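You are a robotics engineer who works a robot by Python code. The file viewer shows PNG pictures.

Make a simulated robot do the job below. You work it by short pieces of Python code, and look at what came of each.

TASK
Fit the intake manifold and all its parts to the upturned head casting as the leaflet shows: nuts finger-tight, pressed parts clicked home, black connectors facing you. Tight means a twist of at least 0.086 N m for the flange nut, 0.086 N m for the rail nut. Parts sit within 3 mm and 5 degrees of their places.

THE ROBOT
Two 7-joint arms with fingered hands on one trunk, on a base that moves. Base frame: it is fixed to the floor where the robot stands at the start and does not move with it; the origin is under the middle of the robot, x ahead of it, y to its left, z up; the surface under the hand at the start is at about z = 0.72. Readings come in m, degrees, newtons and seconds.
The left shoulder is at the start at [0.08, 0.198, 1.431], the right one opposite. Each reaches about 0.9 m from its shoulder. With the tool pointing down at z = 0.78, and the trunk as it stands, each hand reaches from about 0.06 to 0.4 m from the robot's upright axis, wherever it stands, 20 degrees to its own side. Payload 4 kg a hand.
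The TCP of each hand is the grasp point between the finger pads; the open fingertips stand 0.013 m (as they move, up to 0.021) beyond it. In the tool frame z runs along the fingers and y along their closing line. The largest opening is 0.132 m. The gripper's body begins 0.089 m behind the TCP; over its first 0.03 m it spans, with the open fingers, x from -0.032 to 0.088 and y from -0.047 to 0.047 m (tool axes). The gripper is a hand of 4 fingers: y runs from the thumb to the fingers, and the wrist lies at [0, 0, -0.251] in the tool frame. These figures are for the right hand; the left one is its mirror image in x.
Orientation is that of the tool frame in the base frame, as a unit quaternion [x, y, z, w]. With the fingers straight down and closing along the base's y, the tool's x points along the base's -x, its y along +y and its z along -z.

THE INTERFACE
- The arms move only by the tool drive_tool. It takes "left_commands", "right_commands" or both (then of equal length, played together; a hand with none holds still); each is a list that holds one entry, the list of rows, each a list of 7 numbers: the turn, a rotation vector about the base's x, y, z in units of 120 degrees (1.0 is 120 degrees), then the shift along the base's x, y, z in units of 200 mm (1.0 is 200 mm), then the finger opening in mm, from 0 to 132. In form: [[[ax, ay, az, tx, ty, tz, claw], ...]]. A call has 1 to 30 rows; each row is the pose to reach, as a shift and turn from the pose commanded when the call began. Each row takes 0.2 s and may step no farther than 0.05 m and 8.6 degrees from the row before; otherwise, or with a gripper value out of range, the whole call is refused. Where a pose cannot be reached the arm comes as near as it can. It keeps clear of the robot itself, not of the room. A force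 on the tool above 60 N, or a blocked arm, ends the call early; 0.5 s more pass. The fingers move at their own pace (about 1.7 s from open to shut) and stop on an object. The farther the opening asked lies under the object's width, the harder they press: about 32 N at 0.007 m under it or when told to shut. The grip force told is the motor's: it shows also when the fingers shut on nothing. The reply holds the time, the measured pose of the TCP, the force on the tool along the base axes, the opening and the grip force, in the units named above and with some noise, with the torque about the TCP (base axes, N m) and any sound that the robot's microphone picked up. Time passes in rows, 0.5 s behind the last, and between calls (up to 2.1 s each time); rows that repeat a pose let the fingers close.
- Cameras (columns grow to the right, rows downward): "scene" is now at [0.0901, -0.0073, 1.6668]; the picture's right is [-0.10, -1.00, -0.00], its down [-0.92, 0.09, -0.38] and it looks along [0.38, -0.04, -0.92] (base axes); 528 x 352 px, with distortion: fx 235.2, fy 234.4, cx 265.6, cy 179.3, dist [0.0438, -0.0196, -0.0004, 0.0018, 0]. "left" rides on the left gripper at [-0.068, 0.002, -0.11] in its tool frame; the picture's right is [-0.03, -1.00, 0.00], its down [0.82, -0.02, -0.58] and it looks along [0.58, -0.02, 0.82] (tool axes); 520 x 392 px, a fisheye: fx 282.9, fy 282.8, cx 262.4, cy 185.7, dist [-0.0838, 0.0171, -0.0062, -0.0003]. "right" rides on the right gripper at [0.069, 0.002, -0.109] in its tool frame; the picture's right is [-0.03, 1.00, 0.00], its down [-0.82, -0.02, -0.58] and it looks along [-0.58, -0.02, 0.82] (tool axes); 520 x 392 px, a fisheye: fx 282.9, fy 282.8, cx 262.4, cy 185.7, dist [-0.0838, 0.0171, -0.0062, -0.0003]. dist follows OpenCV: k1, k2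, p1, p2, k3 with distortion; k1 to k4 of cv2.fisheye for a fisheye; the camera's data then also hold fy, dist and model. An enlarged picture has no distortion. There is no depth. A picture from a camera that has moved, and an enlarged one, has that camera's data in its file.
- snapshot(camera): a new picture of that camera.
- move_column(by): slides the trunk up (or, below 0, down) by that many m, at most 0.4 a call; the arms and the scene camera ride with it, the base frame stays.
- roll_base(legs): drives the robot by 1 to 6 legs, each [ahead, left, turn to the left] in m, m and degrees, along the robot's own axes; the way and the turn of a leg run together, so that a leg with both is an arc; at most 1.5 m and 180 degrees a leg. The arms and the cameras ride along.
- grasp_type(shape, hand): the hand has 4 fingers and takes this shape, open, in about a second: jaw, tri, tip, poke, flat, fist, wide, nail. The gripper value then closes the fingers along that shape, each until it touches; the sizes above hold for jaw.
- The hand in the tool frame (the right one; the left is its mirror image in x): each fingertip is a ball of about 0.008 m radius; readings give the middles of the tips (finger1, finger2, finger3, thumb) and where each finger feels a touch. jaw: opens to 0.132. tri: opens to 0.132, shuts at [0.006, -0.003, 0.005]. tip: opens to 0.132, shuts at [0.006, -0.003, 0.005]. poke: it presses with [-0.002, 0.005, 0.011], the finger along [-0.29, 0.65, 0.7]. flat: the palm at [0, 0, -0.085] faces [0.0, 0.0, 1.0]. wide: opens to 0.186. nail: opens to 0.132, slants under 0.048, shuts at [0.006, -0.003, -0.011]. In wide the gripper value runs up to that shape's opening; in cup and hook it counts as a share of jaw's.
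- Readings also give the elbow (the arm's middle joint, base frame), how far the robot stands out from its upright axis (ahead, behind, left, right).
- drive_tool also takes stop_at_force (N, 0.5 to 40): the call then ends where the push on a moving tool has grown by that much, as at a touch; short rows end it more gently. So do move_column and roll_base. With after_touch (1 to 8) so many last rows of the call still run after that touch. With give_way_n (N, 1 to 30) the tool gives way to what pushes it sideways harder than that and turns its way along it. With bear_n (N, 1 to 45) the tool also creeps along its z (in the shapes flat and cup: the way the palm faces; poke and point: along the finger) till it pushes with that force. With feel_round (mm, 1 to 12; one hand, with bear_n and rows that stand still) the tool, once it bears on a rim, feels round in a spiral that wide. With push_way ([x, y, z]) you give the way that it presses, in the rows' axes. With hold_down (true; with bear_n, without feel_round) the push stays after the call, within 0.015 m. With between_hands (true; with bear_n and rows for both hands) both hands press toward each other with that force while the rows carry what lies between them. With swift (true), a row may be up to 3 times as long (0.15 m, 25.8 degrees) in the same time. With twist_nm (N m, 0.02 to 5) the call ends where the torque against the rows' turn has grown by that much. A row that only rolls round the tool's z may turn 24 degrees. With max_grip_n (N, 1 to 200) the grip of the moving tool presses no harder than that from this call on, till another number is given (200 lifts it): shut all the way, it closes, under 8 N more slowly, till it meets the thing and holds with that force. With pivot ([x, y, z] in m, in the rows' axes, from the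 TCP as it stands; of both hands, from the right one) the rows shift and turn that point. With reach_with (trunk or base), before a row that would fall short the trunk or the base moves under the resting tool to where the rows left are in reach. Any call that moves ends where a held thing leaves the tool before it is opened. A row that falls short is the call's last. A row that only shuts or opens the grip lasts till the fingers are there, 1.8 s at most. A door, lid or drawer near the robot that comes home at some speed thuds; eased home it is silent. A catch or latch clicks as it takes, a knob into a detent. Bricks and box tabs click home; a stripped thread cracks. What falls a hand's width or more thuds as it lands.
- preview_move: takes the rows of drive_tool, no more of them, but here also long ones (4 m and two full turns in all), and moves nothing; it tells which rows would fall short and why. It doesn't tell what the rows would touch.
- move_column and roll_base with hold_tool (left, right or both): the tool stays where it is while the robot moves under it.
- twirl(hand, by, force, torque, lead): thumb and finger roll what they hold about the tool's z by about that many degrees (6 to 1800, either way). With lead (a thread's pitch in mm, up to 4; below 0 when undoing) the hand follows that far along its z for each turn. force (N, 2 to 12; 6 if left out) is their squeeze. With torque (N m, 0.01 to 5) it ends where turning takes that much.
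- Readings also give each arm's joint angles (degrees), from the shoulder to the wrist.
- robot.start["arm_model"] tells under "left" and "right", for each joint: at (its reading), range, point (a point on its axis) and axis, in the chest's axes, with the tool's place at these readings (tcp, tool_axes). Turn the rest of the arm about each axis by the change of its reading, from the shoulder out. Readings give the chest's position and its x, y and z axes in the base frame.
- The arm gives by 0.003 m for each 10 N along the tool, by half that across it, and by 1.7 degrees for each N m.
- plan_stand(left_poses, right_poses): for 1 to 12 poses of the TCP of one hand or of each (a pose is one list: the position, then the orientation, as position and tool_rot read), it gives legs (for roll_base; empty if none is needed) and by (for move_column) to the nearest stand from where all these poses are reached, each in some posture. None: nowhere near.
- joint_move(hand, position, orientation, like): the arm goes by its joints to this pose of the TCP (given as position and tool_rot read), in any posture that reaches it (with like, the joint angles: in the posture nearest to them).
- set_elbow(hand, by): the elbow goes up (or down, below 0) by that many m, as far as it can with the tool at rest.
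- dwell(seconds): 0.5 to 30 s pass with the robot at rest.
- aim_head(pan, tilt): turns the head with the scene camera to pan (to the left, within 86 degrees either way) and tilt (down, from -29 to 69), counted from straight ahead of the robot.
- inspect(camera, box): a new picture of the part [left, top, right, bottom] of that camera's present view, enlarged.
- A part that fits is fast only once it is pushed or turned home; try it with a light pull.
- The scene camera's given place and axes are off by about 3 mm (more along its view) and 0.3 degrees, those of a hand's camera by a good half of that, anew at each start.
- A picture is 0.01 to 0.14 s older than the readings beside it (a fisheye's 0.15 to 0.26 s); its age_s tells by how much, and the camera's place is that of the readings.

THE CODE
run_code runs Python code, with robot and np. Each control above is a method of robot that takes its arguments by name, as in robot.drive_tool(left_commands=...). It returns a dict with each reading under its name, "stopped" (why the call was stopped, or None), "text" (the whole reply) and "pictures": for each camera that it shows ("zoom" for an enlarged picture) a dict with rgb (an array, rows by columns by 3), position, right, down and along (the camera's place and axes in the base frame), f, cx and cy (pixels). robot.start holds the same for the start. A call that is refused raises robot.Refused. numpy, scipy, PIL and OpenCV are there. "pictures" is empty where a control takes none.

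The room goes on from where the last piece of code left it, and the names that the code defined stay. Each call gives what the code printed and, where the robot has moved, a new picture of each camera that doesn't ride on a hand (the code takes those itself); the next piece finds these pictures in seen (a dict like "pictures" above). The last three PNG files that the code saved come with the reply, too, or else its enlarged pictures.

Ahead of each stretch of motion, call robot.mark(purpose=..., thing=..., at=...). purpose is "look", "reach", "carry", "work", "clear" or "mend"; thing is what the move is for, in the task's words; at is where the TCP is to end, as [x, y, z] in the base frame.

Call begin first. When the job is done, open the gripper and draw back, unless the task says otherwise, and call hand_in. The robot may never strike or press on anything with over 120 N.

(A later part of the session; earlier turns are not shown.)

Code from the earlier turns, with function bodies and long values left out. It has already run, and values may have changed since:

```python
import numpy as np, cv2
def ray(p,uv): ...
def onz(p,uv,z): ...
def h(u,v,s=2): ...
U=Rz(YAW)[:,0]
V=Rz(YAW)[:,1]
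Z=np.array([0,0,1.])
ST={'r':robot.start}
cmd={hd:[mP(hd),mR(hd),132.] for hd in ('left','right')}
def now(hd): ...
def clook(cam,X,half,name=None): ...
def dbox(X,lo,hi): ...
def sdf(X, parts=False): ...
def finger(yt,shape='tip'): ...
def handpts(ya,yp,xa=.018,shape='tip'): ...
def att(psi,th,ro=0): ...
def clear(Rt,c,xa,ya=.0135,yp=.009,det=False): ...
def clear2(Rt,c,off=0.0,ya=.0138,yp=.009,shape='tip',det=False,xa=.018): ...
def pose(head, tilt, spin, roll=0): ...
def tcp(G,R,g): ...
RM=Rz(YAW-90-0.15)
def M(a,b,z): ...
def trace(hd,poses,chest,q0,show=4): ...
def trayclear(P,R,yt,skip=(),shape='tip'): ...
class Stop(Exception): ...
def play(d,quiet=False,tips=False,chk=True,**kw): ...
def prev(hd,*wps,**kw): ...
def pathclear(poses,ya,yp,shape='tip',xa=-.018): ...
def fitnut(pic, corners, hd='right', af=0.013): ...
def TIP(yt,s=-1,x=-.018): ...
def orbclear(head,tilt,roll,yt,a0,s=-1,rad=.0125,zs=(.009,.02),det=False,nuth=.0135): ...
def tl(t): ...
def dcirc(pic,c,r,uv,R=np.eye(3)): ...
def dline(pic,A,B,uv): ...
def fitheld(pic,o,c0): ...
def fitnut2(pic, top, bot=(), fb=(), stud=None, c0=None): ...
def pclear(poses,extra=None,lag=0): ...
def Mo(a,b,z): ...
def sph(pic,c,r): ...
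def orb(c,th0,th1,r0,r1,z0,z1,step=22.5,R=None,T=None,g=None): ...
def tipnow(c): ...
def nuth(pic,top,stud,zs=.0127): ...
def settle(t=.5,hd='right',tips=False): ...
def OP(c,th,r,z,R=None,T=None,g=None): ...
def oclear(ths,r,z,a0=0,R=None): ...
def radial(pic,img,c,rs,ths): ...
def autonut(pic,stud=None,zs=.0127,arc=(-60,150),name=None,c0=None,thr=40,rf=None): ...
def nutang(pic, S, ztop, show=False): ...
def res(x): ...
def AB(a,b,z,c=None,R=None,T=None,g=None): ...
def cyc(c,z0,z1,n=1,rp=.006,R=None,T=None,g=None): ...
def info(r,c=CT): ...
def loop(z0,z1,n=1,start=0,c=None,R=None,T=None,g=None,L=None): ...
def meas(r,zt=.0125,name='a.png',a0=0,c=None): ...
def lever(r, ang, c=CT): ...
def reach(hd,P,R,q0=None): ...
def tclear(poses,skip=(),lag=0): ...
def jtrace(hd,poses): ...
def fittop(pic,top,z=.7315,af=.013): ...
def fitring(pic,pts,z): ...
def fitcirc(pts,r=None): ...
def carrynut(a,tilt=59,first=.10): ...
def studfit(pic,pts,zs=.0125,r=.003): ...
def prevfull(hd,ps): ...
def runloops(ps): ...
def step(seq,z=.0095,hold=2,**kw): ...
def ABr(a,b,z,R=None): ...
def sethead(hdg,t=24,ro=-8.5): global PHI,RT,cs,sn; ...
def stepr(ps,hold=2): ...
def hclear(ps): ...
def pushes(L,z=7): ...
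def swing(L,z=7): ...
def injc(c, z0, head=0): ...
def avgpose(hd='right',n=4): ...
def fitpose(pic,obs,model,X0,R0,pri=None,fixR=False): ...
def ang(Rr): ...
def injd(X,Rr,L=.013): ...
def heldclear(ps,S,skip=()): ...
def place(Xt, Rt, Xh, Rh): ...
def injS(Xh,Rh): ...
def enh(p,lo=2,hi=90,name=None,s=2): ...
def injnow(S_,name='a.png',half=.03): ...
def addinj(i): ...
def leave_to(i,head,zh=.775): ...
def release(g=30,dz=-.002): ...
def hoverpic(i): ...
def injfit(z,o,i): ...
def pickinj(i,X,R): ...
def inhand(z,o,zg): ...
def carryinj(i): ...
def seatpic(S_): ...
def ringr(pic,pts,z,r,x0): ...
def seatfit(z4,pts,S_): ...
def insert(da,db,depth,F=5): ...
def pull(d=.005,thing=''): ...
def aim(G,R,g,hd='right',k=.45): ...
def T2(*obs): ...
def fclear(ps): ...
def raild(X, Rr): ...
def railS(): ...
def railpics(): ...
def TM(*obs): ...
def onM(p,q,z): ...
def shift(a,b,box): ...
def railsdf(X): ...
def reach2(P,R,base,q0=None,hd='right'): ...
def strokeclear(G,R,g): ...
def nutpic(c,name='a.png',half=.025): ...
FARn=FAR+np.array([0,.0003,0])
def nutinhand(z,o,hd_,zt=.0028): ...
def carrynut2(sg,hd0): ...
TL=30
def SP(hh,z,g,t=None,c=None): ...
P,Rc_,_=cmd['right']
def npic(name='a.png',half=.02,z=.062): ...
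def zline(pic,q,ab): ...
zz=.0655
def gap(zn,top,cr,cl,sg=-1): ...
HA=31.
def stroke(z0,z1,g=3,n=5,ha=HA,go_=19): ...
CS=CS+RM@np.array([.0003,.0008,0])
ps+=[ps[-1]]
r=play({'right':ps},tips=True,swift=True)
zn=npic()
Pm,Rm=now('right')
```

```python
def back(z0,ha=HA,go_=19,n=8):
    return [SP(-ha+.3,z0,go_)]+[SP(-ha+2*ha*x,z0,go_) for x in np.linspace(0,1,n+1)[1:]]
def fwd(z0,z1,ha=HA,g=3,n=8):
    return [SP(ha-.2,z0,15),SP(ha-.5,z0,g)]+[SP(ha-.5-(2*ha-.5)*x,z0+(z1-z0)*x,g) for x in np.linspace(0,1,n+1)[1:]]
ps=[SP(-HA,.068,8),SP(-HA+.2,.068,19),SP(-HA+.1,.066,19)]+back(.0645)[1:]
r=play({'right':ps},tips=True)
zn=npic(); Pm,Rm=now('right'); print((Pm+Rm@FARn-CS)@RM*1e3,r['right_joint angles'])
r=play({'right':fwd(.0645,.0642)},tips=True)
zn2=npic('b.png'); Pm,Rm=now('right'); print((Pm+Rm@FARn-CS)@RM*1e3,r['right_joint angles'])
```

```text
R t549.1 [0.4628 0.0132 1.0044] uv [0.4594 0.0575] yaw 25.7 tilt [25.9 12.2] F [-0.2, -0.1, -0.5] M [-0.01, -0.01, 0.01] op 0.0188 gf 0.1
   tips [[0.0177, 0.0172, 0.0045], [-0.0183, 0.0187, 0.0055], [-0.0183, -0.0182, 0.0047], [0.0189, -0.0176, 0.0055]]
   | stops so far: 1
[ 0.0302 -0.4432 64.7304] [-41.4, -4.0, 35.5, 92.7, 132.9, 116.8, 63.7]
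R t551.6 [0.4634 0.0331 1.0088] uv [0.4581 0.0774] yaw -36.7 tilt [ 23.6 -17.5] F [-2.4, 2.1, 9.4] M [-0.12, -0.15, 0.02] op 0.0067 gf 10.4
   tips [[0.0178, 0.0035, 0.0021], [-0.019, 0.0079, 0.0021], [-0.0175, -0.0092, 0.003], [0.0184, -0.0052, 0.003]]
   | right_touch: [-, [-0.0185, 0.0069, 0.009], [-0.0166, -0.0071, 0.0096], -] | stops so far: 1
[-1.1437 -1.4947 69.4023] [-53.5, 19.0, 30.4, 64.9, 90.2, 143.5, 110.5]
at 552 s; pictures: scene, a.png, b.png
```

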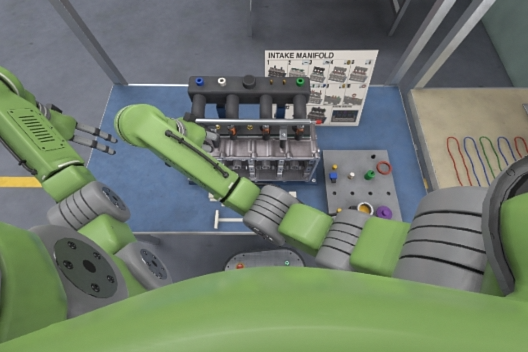

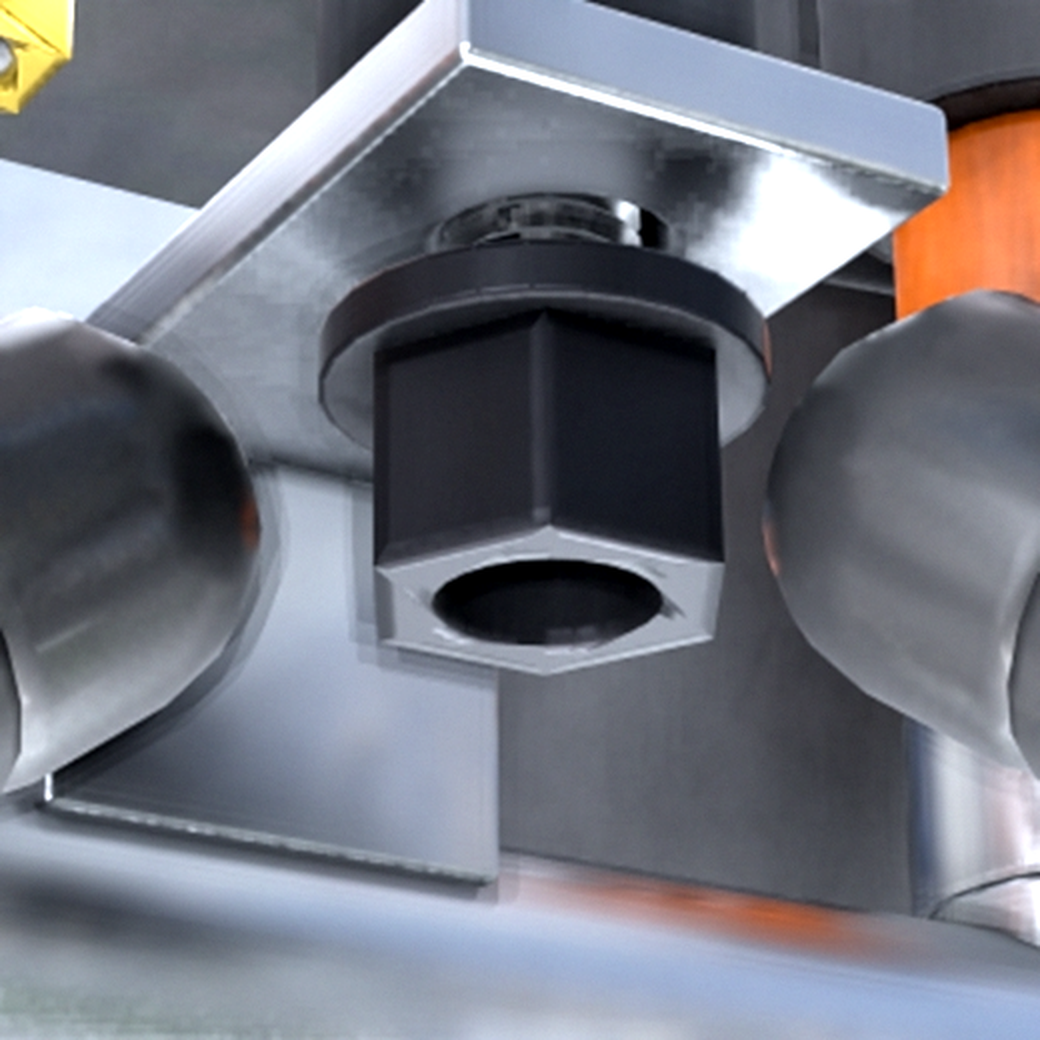

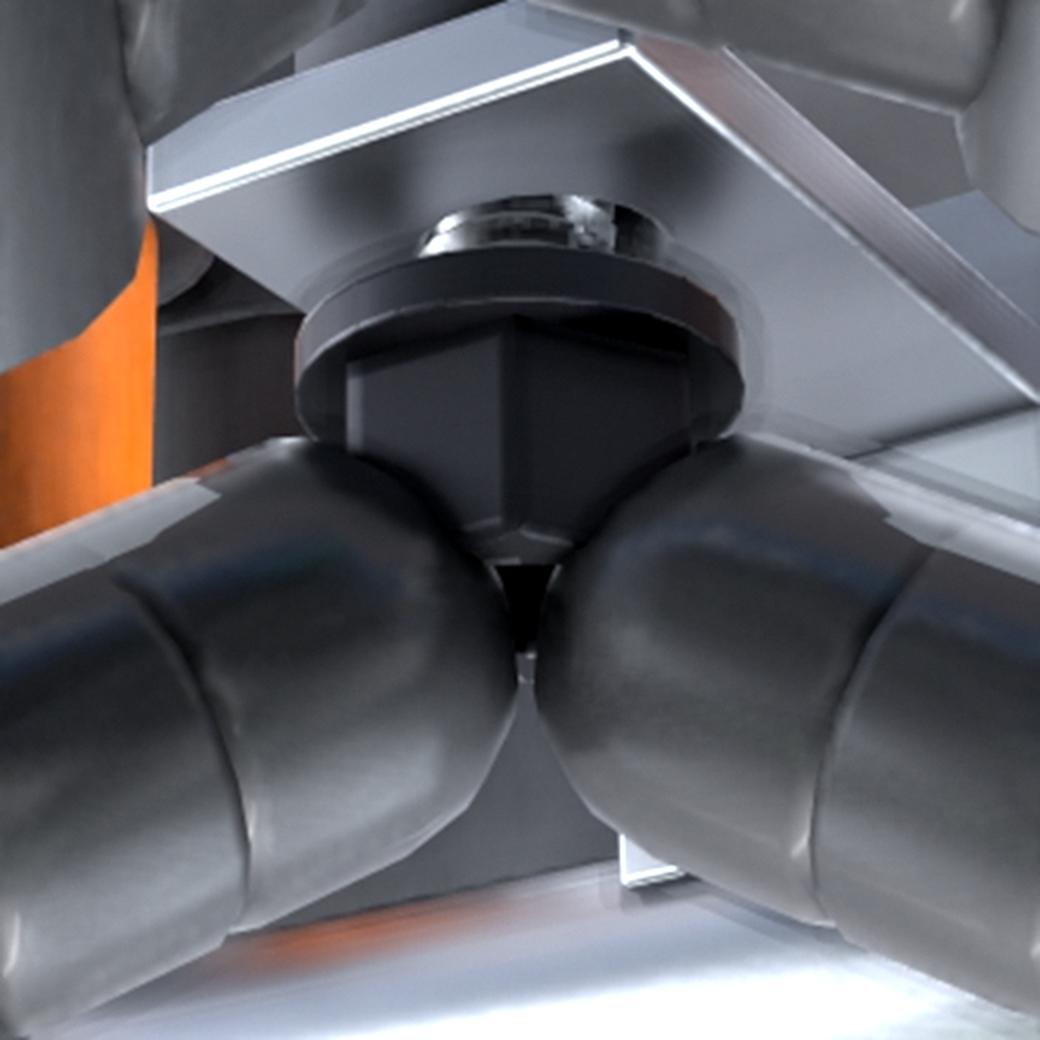

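```python
gap(zn,(548,602),(466,48),(945,191)); gap(zn2,(525,608),(153,210),(630,48))
ps=[SP(-HA,.068,8),SP(-HA+.2,.068,19),SP(-HA+.1,.066,19)]+back(.0645)[1:]+fwd(.0645,.0642,g=9)
r=play({'right':ps},tips=True,max_grip_n=8)
zn2=npic('b.png'); Pm,Rm=now('right'); print((Pm+Rm@FARn-CS)@RM*1e3,r['right_joint angles'])
```

```text
[-0.66 -0.4  68.5 ] [-1.02 -0.58 52.69] [-0.64 -0.5  52.8 ] gap 5.06
[ 0.33 -0.2  68.47] [ 0.15 -0.12 52.89] [ 0.28 -0.16 52.91] gap 4.87
R t556.3 [0.4652 0.0311 1.0035] uv [0.4601 0.0755] yaw -36.5 tilt [ 23.1 -17.4] F [1.1, 0.1, 0.0] M [0.0, 0.0, 0.01] op 0.01 gf 0.1
   tips [[0.0175, 0.0118, 0.005], [-0.0179, 0.0145, 0.0058], [-0.0178, -0.0137, 0.006], [0.0191, -0.0131, 0.0047]]
   | right_touch: [-, [-0.0167, 0.0078, 0.0059], [-0.0156, -0.0082, 0.0062], -] | stops so far: 1
[ 0.7072  0.5732 63.9324] [-53.2, 19.0, 29.5, 65.7, 90.7, 143.6, 110.2]
at 556 s; pictures: scene, b.png
```

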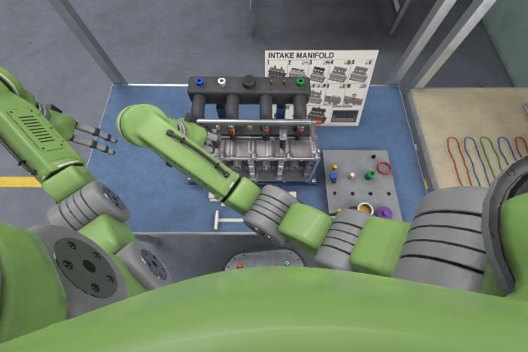

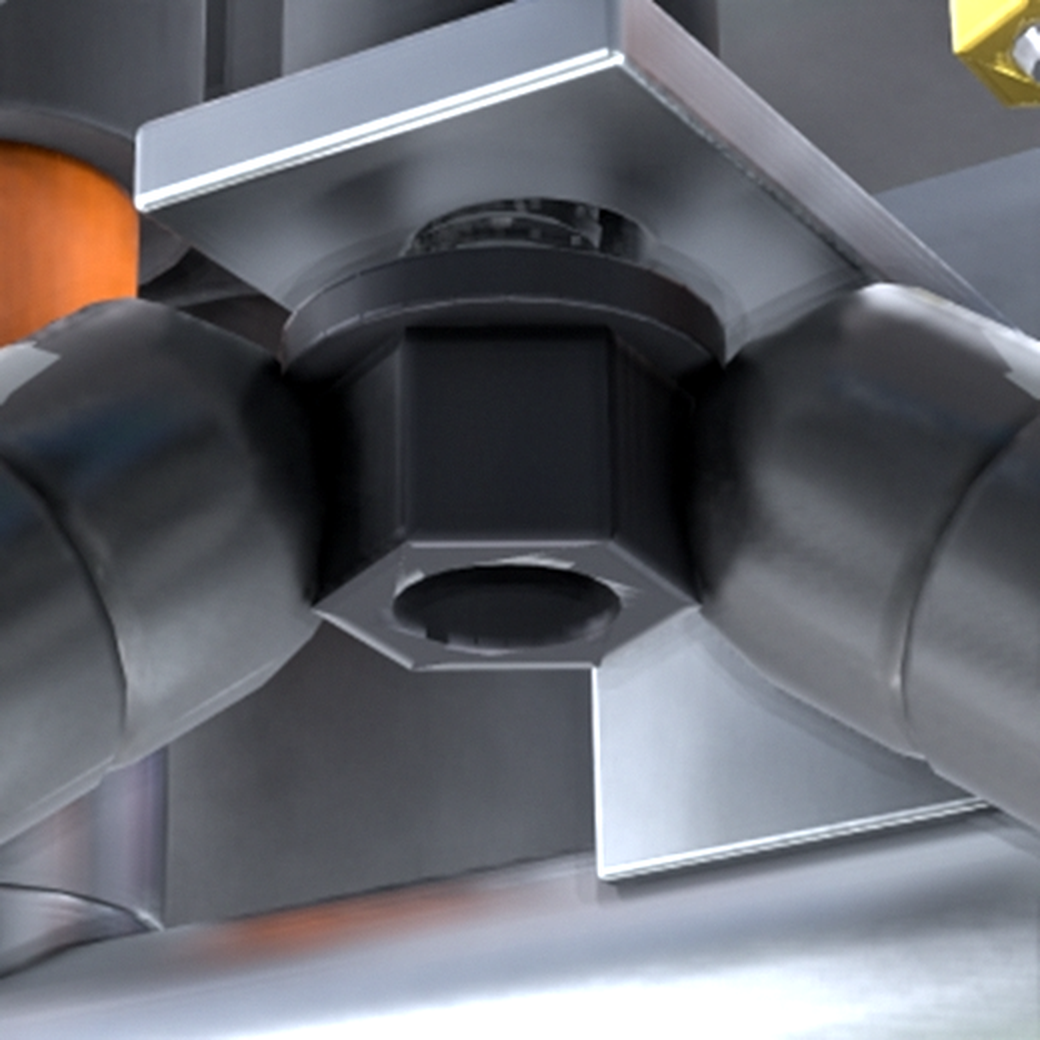

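```python
gap(zn2,(507,606),(140,209),(621,61))
ps=back(.0642)+fwd(.0642,.0640,g=6)
r=play({'right':ps},tips=True,max_grip_n=8)
zn2=npic('a.png'); Pm,Rm=now('right'); print((Pm+Rm@FARn-CS)@RM*1e3)
ps=back(.0640)+fwd(.0640,.0638,g=6)
r=play({'right':ps},tips=True,max_grip_n=8)
zn3=npic('b.png'); Pm,Rm=now('right'); print((Pm+Rm@FARn-CS)@RM*1e3)
```

```text
[ 0.92 -0.57 68.42] [ 0.55 -0.43 53.15] [ 0.73 -0.41 53.46] gap 4.42
R t560.5 [0.4652 0.0318 1.0032] uv [0.46   0.0762] yaw -36.4 tilt [ 23.2 -17.1] F [-0.8, -0.6, 0.6] M [0.02, -0.03, 0.04] op 0.0088 gf 8.1
   tips [[0.0183, 0.0043, 0.0024], [-0.0178, 0.012, 0.0049], [-0.018, -0.0116, 0.0046], [0.0192, -0.0086, 0.0029]]
   | right_touch: [-, [-0.0179, 0.0054, 0.0052], [-0.0182, -0.0069, 0.0047], -] | stops so far: 1
[-0.0301  0.4855 63.6734]
R t564.6 [0.4635 0.033  1.0038] uv [0.4582 0.0772] yaw -36.6 tilt [ 23.2 -17.4] F [-0.6, -1.2, 2.6] M [-0.07, -0.03, -0.02] op 0.0088 gf 8.4
   tips [[0.018, 0.0055, 0.0023], [-0.0176, 0.0114, 0.0044], [-0.0181, -0.0122, 0.0038], [0.0192, -0.0086, 0.0029]]
   | right_touch: [-, [-0.0188, 0.0062, 0.0057], [-0.0176, -0.007, 0.0062], -] | stops so far: 1
[-1.0155 -1.3847 64.2713]
at 565 s; pictures: scene, a.png, b.png
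```

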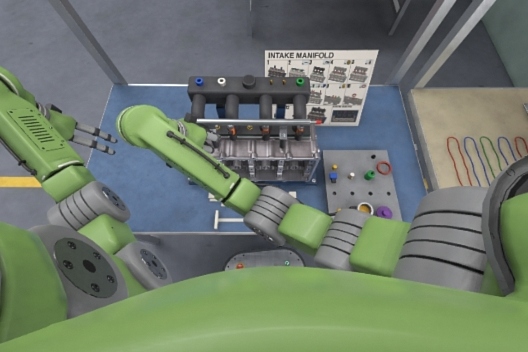

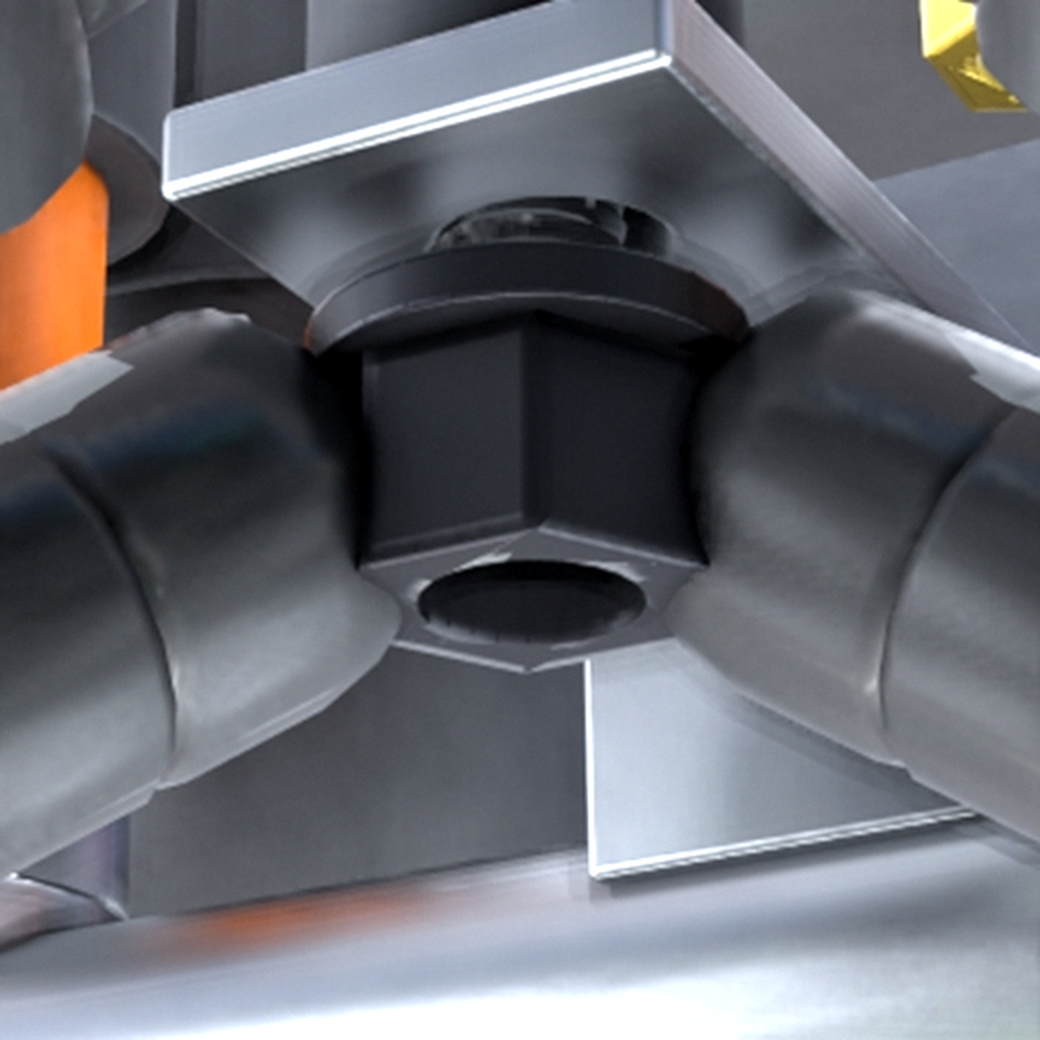

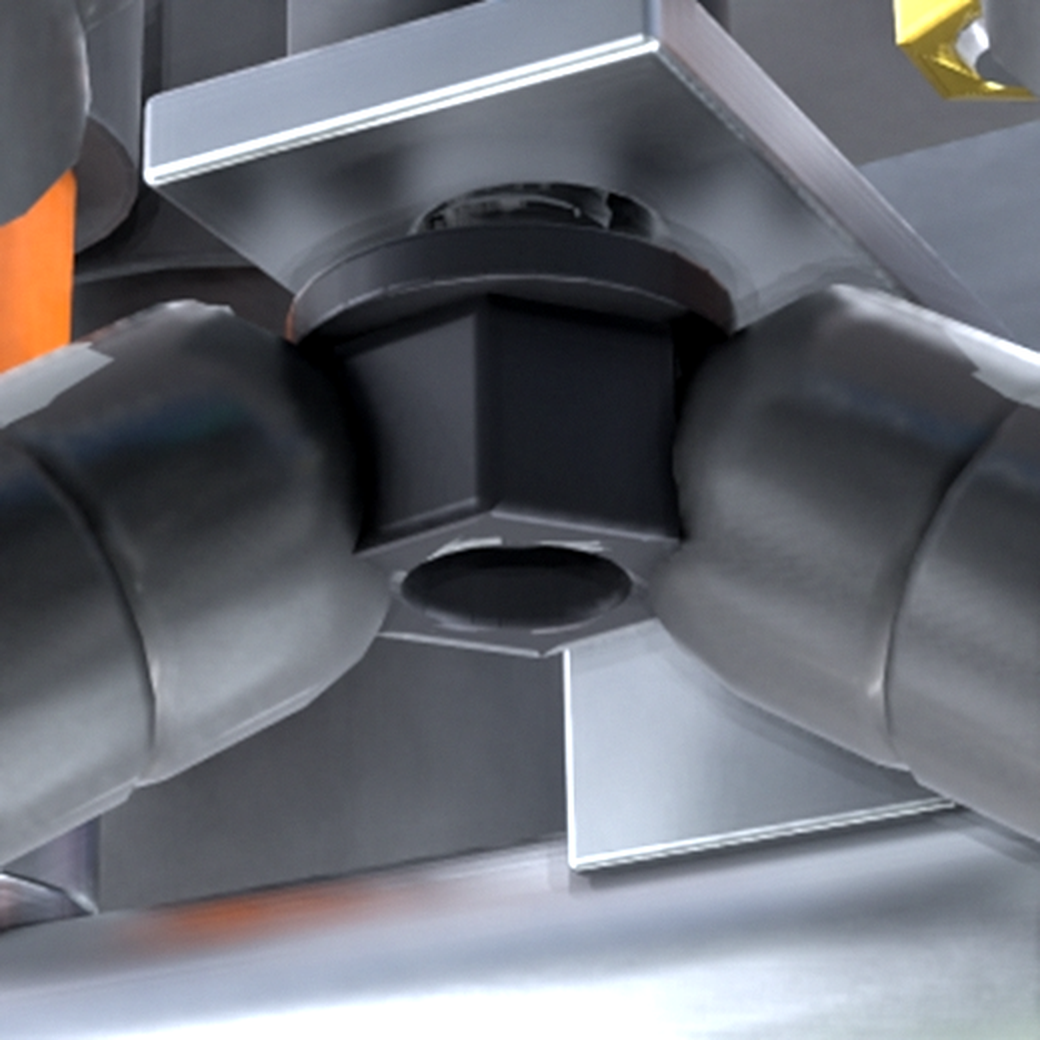

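```python
gap(zn2,(531,602),(170,193),(667,60)); gap(zn3,(515,586),(153,182),(656,46))
def strokes(n,z,g=6,mg=8):
    for k in range(n):
        r=play({'right':back(z)+fwd(z,z-.0001,g=g)},quiet=True,chk=False,max_grip_n=mg)
        Pm,Rm=now('right'); F=np.array(r['right_force']); Mo_=np.array(r['right_moment']); arm=Rm@FARn
        print(k,np.round((Pm+arm-CS)@RM*1e3,1),'F',F,'Tz %.3f'%(Mo_-np.cross(arm,F))[2],'gf',r['right_gripper_force'],r['stopped'] or '',[l for l in r['text'].split('\n') if 'heard' in l])
        if r['stopped'] or F[2]>8: break
    return r
r=strokes(8,.0636)
zn3=npic('b.png')
```

```text
[ 0.11 -0.07 68.39] [-0.36  0.28 52.43] [-0.8   0.44 53.52] gap 4.71
[ 0.52 -0.32 67.68] [ 0.09 -0.07 51.93] [-0.59  0.33 52.8 ] gap 4.62
0 [ 0.6  0.1 64.3] F [0.2 1.1 2.3] Tz -0.028 gf 8.2  []
1 [ 0.5 -1.1 62.4] F [ 0.2  2.2 -0.2] Tz -0.005 gf 8.4  []
2 [-0.6 -0.8 64.1] F [-0.3  1.  -0.6] Tz 0.008 gf 8.0  []
3 [ 0.4 -0.3 63.9] F [-0.4 -0.3  0.3] Tz 0.039 gf 8.3  []
4 [ 0.6 -0.5 63.6] F [-0.6 -1.5 -1. ] Tz 0.048 gf 8.3  []
5 [-0.8 -0.6 62.4] F [ 2.2 -1.   0.6] Tz 0.002 gf 7.6  []
6 [-0.5 -1.6 63.7] F [0.1 0.6 0. ] Tz 0.030 gf 8.0  []
7 [-0.7  0.4 62.8] F [ 0.6 -1.  -1.8] Tz 0.018 gf 7.5  []
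at 599 s; pictures: scene, b.png
```

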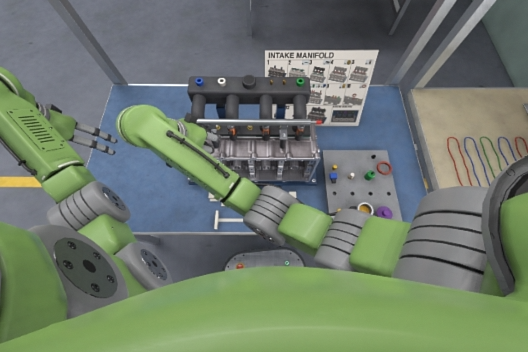

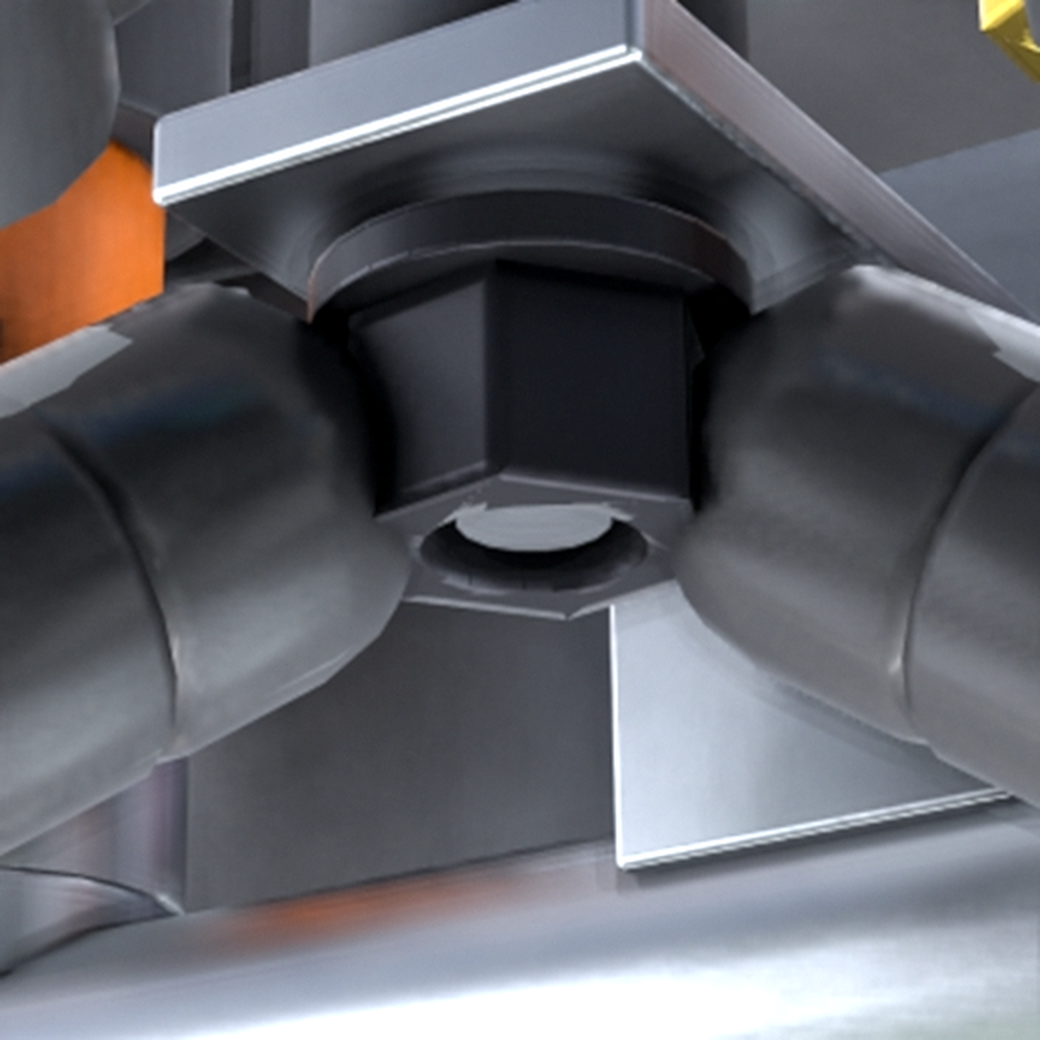

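```python
gap(zn3,(533,548),(162,199),(637,55))
r=strokes(8,.0633)
zn3=npic('b.png')
```

```text
[ 0.05 -0.03 66.16] [-0.07  0.06 52.79] [ 0.16 -0.09 53.17] gap 2.48
0 [-0.3 -0.7 62.1] F [-0.8 -0.1  0.5] Tz -0.000 gf 8.7  []
1 [-0.6 -1.  64.1] F [ 0.3 -0.4 -0.3] Tz -0.007 gf 7.8  []
2 [ 0.1 -0.2 62.2] F [-0.4  2.4 -0.4] Tz 0.029 gf 7.9  []
3 [-0.6 -0.9 62.5] F [-0.9 -1.8 -0.2] Tz 0.026 gf 8.6  []
4 [-0.7 -0.9 62.4] F [1.1 1.6 0.6] Tz 0.035 gf 8.1  []
5 [-0.5 -1.7 64.4] F [-0.2  1.4  2.7] Tz 0.002 gf 0.1  []
6 [ 0.  -1.7 63.7] F [-0.7 -0.3 -0.7] Tz 0.042 gf 7.7  []
7 [-0.3 -0.6 63.7] F [-0.2 -0.3 -0.7] Tz 0.057 gf 7.3  []
at 632 s; pictures: scene, b.png
```

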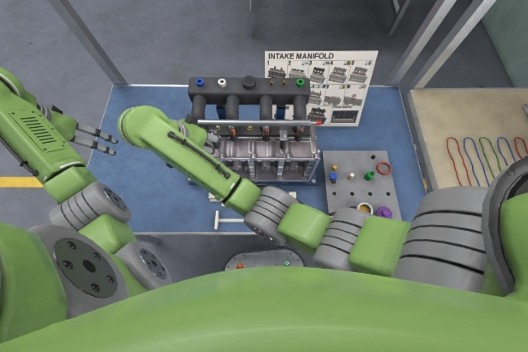

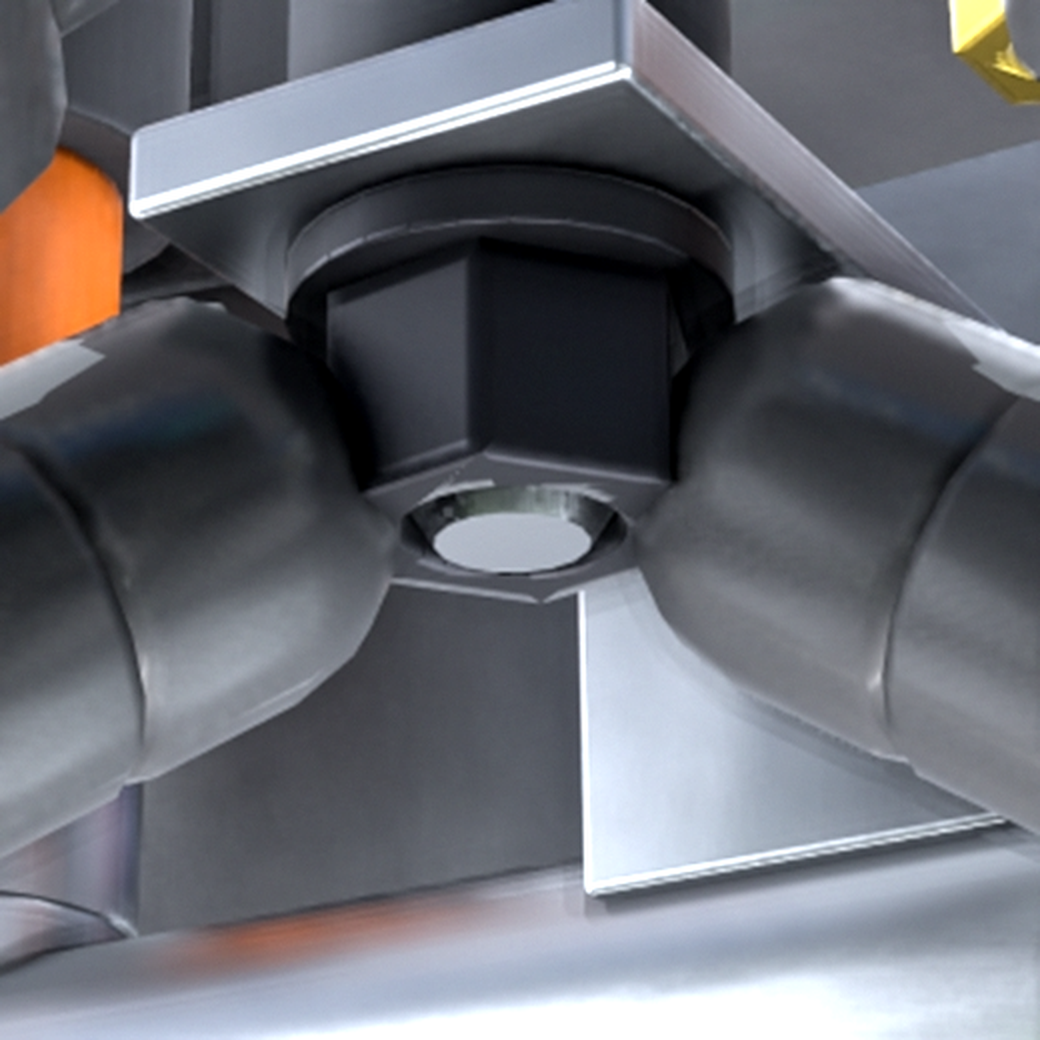

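```python
gap(zn3,(513,526),(138,214),(627,72)); print(zline(zn3,(513,543),((CS-Mo(0,0,0))@RM)[:2]),ST['r'].get('right_touch'))
r=strokes(3,.0630)
zn3=npic('b.png'); print(r.get('right_touch'))
```

```text
[ 0.75 -0.46 65.35] [ 0.55 -0.43 53.64] [ 0.55 -0.31 54.26] gap 0.70
[ 0.75 -0.47 66.07] [None, [-0.0202, 0.0067, 0.0049], [-0.0181, -0.007, 0.0041], None]
0 [-0.8 -0.1 62.3] F [-0.3 -0.1  1. ] Tz 0.045 gf 7.7  []
1 [-1.2 -2.2 62.9] F [-0.7  2.   0.6] Tz 0.078 gf 0.0  []
2 [ 0.4 -0.6 63.7] F [-1.  -1.1 -0.1] Tz 0.047 gf 8.5  []
[None, [-0.0187, 0.0069, 0.0058], [-0.0179, -0.0074, 0.0044], None]
at 645 s; pictures: scene, b.png
```

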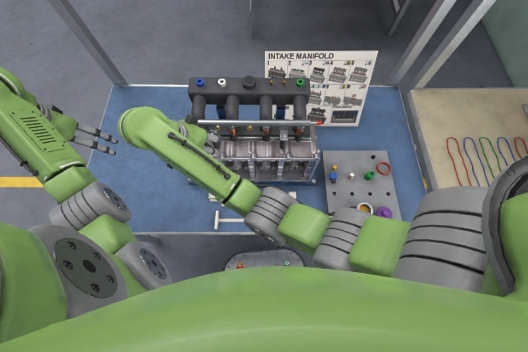

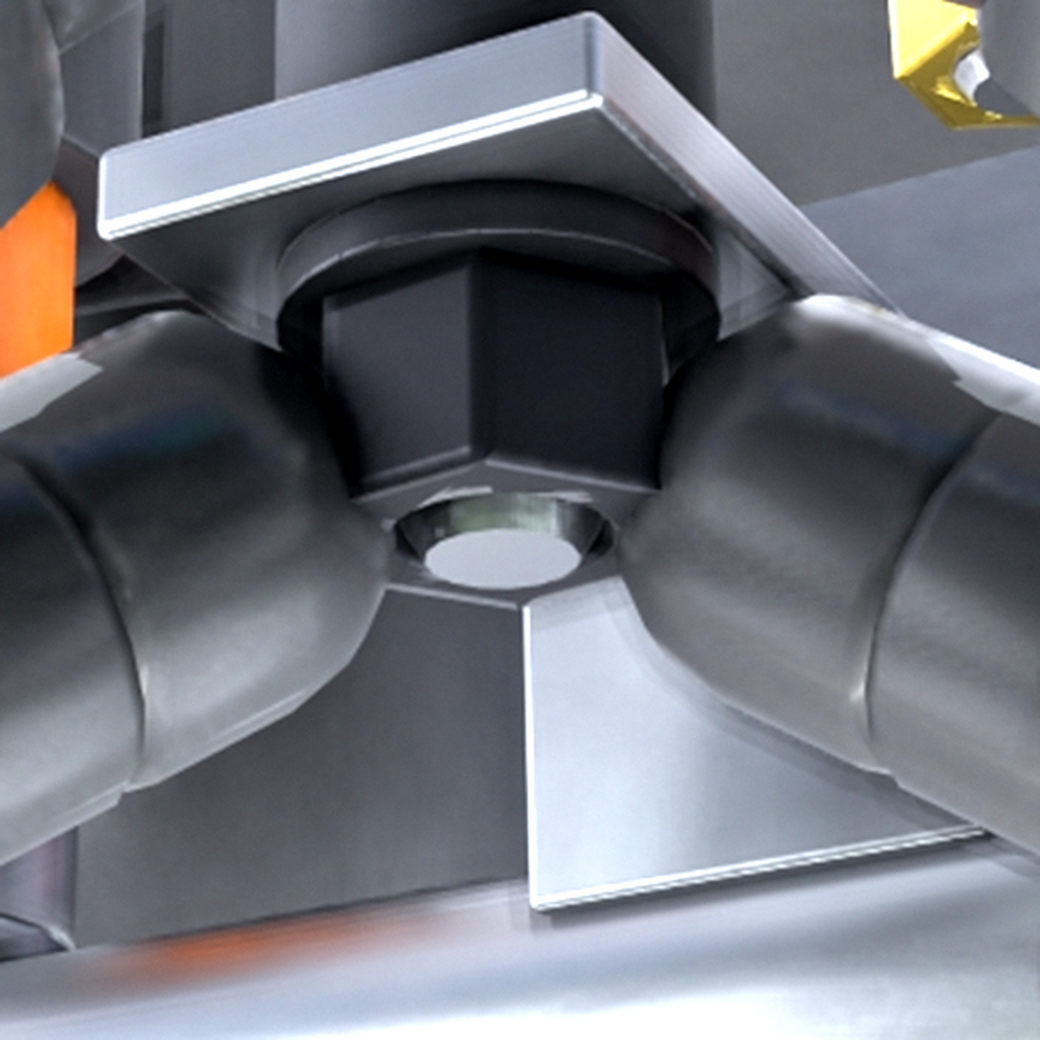

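```python
gap(zn3,(503,534),(107,235),(599,99))
r=strokes(1,.0628,g=5)
zn3=npic('a.png'); print(r.get('right_touch'))
r=strokes(1,.0628,g=5)
zn4=npic('b.png'); print(r.get('right_touch'))
```

```text
[ 0.91 -0.56 65.28] [ 1.5  -1.19 54.12] [ 1.33 -0.76 54.66] gap 0.19
0 [ 0.3 -0.9 63.6] F [-1.   1.2 -0.2] Tz 0.023 gf 7.6  []
[None, [-0.0198, 0.0067, 0.0057], [-0.0183, -0.0075, 0.0037], None]
0 [ 0.1 -0.6 61.5] F [-0.1 -0.6  4.5] Tz 0.030 gf 7.8  []
[None, [-0.0184, 0.0068, 0.0046], [-0.0165, -0.0085, 0.0063], None]
at 653 s; pictures: scene, a.png, b.png
```

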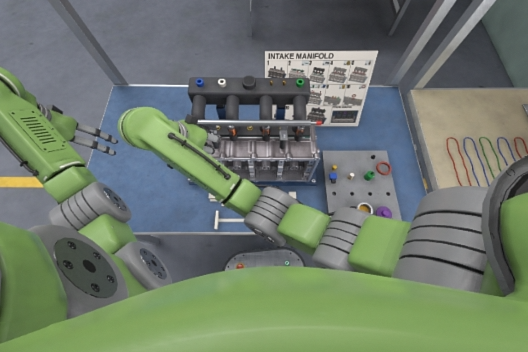

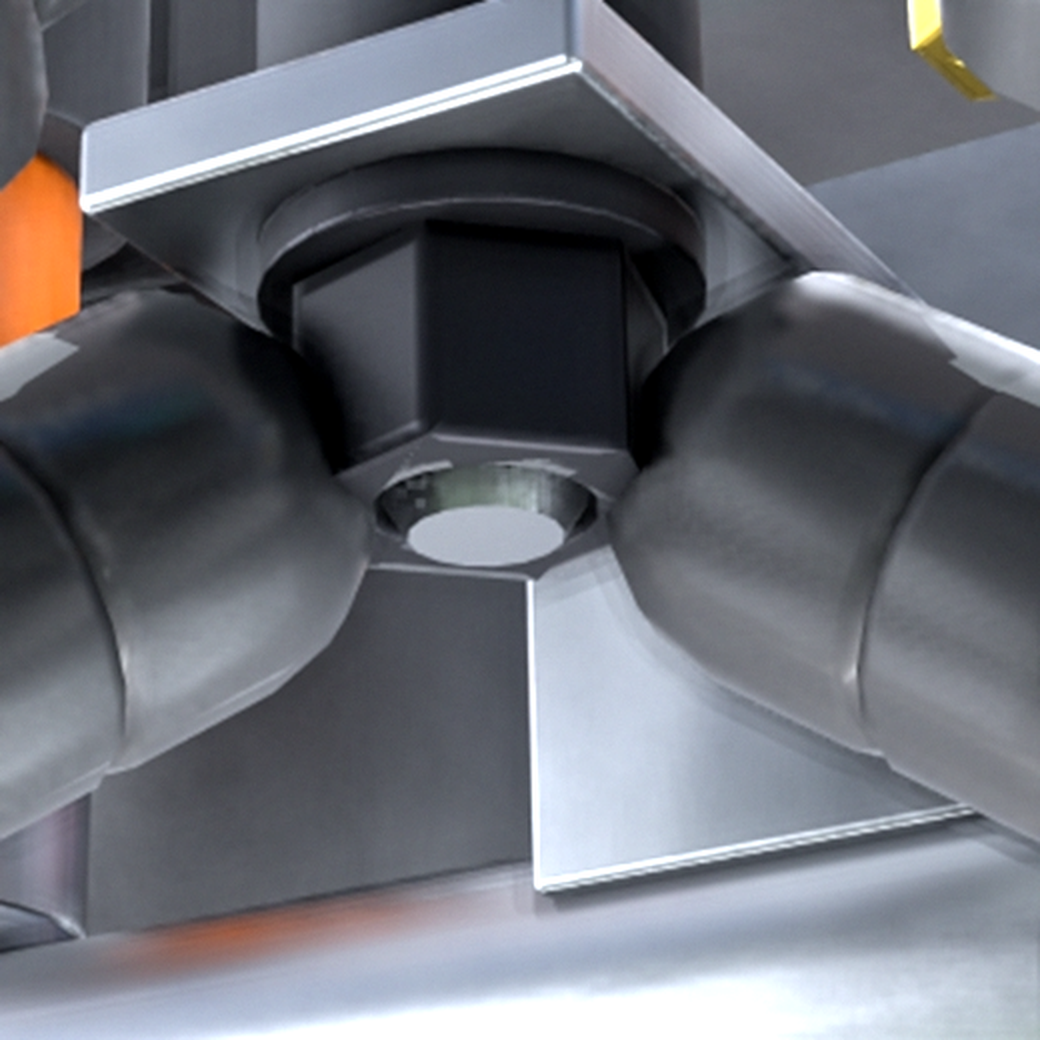

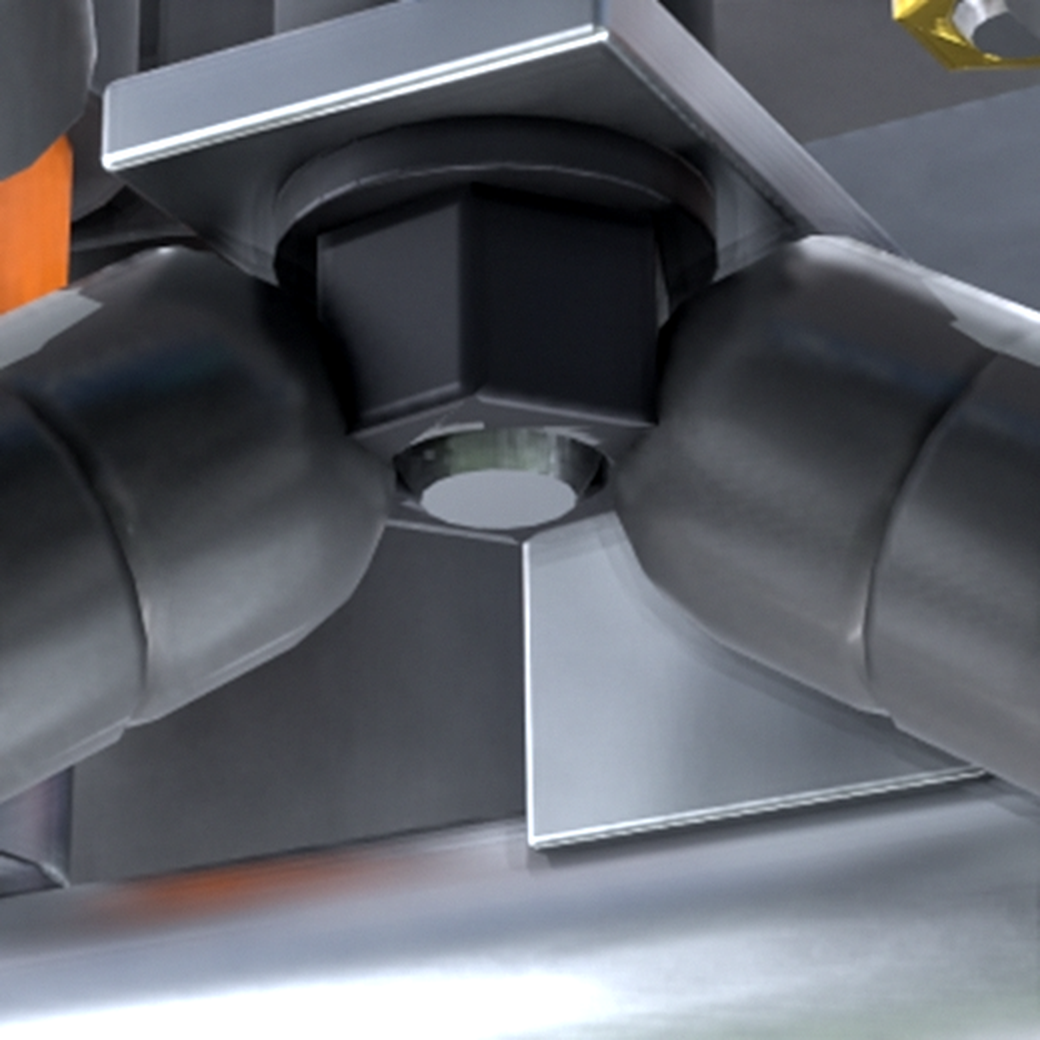

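```python
def tq(r):
    Pm,Rm=now('right'); F=np.array(r.get('right_mean force') or r['right_force']); arm=CS-Pm; arm[2]=0
    return (np.array(r['right_moment'])-np.cross(arm,F))[2]
def nutphase(zn,near,far):
    # heading of the nut's corner axis, in degrees of the bench
    z=(CS+Z*.0636)[2]; a=onz(zn,h(*near),z); b=onz(zn,h(*far),z); d=b-a; return round(float(np.degrees(np.arctan2(d@V,d@U))),1)
print('phase',nutphase(zn3,(436,433),(533,578)),nutphase(zn4,(478,396),(522,542)))
zz=.0624
ps=[SP(-HA+.3,.063,19)]+[SP(hh,.0632,19) for hh in np.linspace(-HA,27,8)[1:]]+[SP(27,zz,15),SP(26.7,zz,0),SP(26.4,zz,0)]+[SP(hh,zz,0) for hh in (21,15,9,9,9)]
r=play({'right':ps},tips=True,max_grip_n=16); T=[tq(r)]
zn3=npic('a.png')
for k in range(2): r=robot.dwell(seconds=.5); ST['r']=r; T.append(tq(r))
print(np.round(T,3),r['right_mean force'],r['right_touch']); Pm,Rm=now('right'); print((Pm+Rm@FARn-CS)@RM*1e3)
```

```text
phase -17.4 -25.5
R t657.5 [0.4616 0.0212 1.0088] uv [0.4575 0.0653] yaw 3.3 tilt [29.8  1.9] F [3.5, -0.5, 12.5] M [-0.03, -0.11, 0.0] op 0.0005 gf 8.8
   tips [[0.0181, 0.0022, 0.0021], [-0.0181, 0.006, 0.0031], [-0.0179, -0.0065, 0.0036], [0.0187, -0.0082, 0.0046]]
   | right_mean force: [-2.82, -1.66, 12.12] | right_touch: [-, [-0.0148, 0.0049, 0.0101], [-0.015, -0.0027, 0.0104], -] | stops so far: 1
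Traceback (most recent call last):
  File "code275", line 13, in <module>
    print(np.round(T,3),r['right_mean force'],r['right_touch']); Pm,Rm=now('right'); print((Pm+Rm@FARn-CS)@RM*1e3)
                                              ~^^^^^^^^^^^^^^^
KeyError: 'right_touch'
at 659 s; pictures: scene, a.png
```

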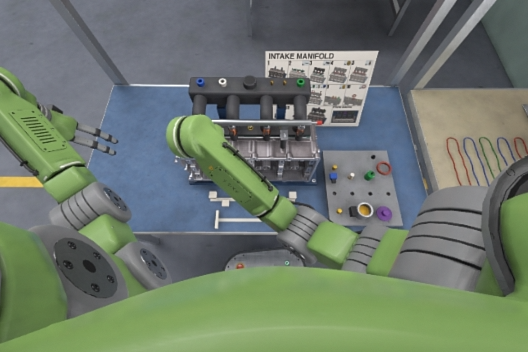

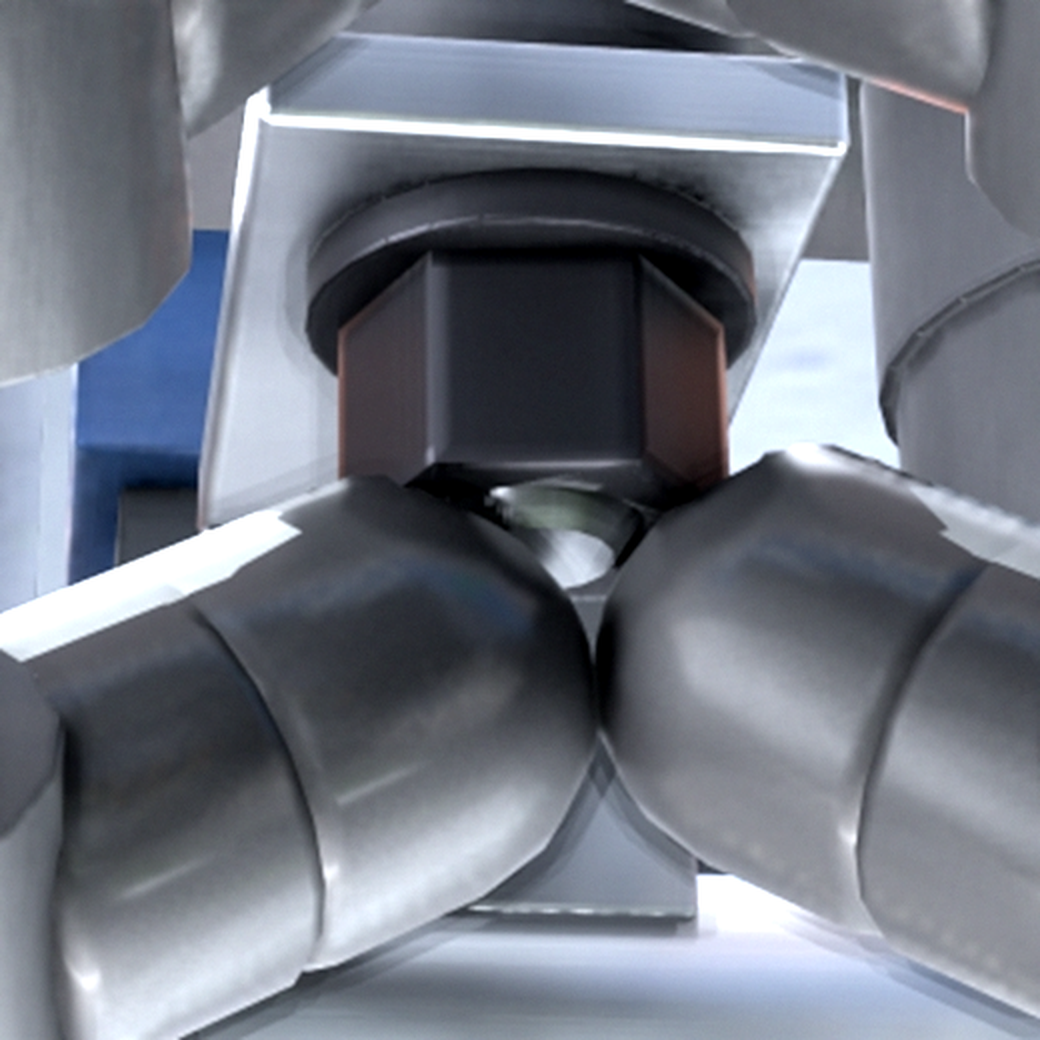

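```python
print(np.round(T,3)); print(r['text'][r['text'].find('right_position'):][:900])
zn4=npic('a.png'); Pm,Rm=now('right'); print((Pm+Rm@FARn-CS)@RM*1e3)
def phase_b(zn,p1,p2,z=.0528+.0023):
    a=onz(zn,h(*p1),(CS+Z*z)[2]); b=onz(zn,h(*p2),(CS+Z*z)[2]); d=b-a; return round(float((np.degrees(np.arctan2(d@V,d@U))+30)%60-30),1)
print(phase_b(zn3,(432,252),(641,256)),phase_b(zn3,(341,333),(722,325)))
```

```text
[0.029 0.065 0.107]
right_position: [0.4582, 0.0265, 1.0058]
right_tool_rot: [-0.032, 0.963, 0.012, 0.267]
right_force: [-1.8, 9.0, 8.1]
right_mean force: [3.45, 6.64, 11.66]
right_moment: [0.15, -0.21, 0.25]
right_opening: 0.0
right_gripper_force: 15.5
right_shape: tip
right_fingertips: [[0.0185, 0.0004, 0.0032], [-0.0177, 0.0086, 0.0038], [-0.0187, 0.0016, 0.0004], [0.0182, -0.0074, 0.0056]]
right_joint angles: [-48.8, 2.4, 30.5, 90.1, 116.1, 122.9, 84.5]
right_elbow: [0.1447, -0.1963, 1.0856]
trunk travel left (down, up): [-0.782, 0.058]
robot x, y, heading: [-0.0186, -0.0912, 0.0]
stands out: [0.524, 0.275, 0.566, 0.289]
chest position: [-0.0169, -0.0879, 1.3763]
chest axes: [[1.0, -0.0014, -0.0005], [0.0014, 1.0, -0.0031], [0.0005, 0.0031, 1.0]]
head pan, tilt: [-5.4, 67.5]
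stops so far: 1
[-2.6535 -3.1269 66.947 ]
-26.5 -21.6
at 659 s; pictures: a.png
```

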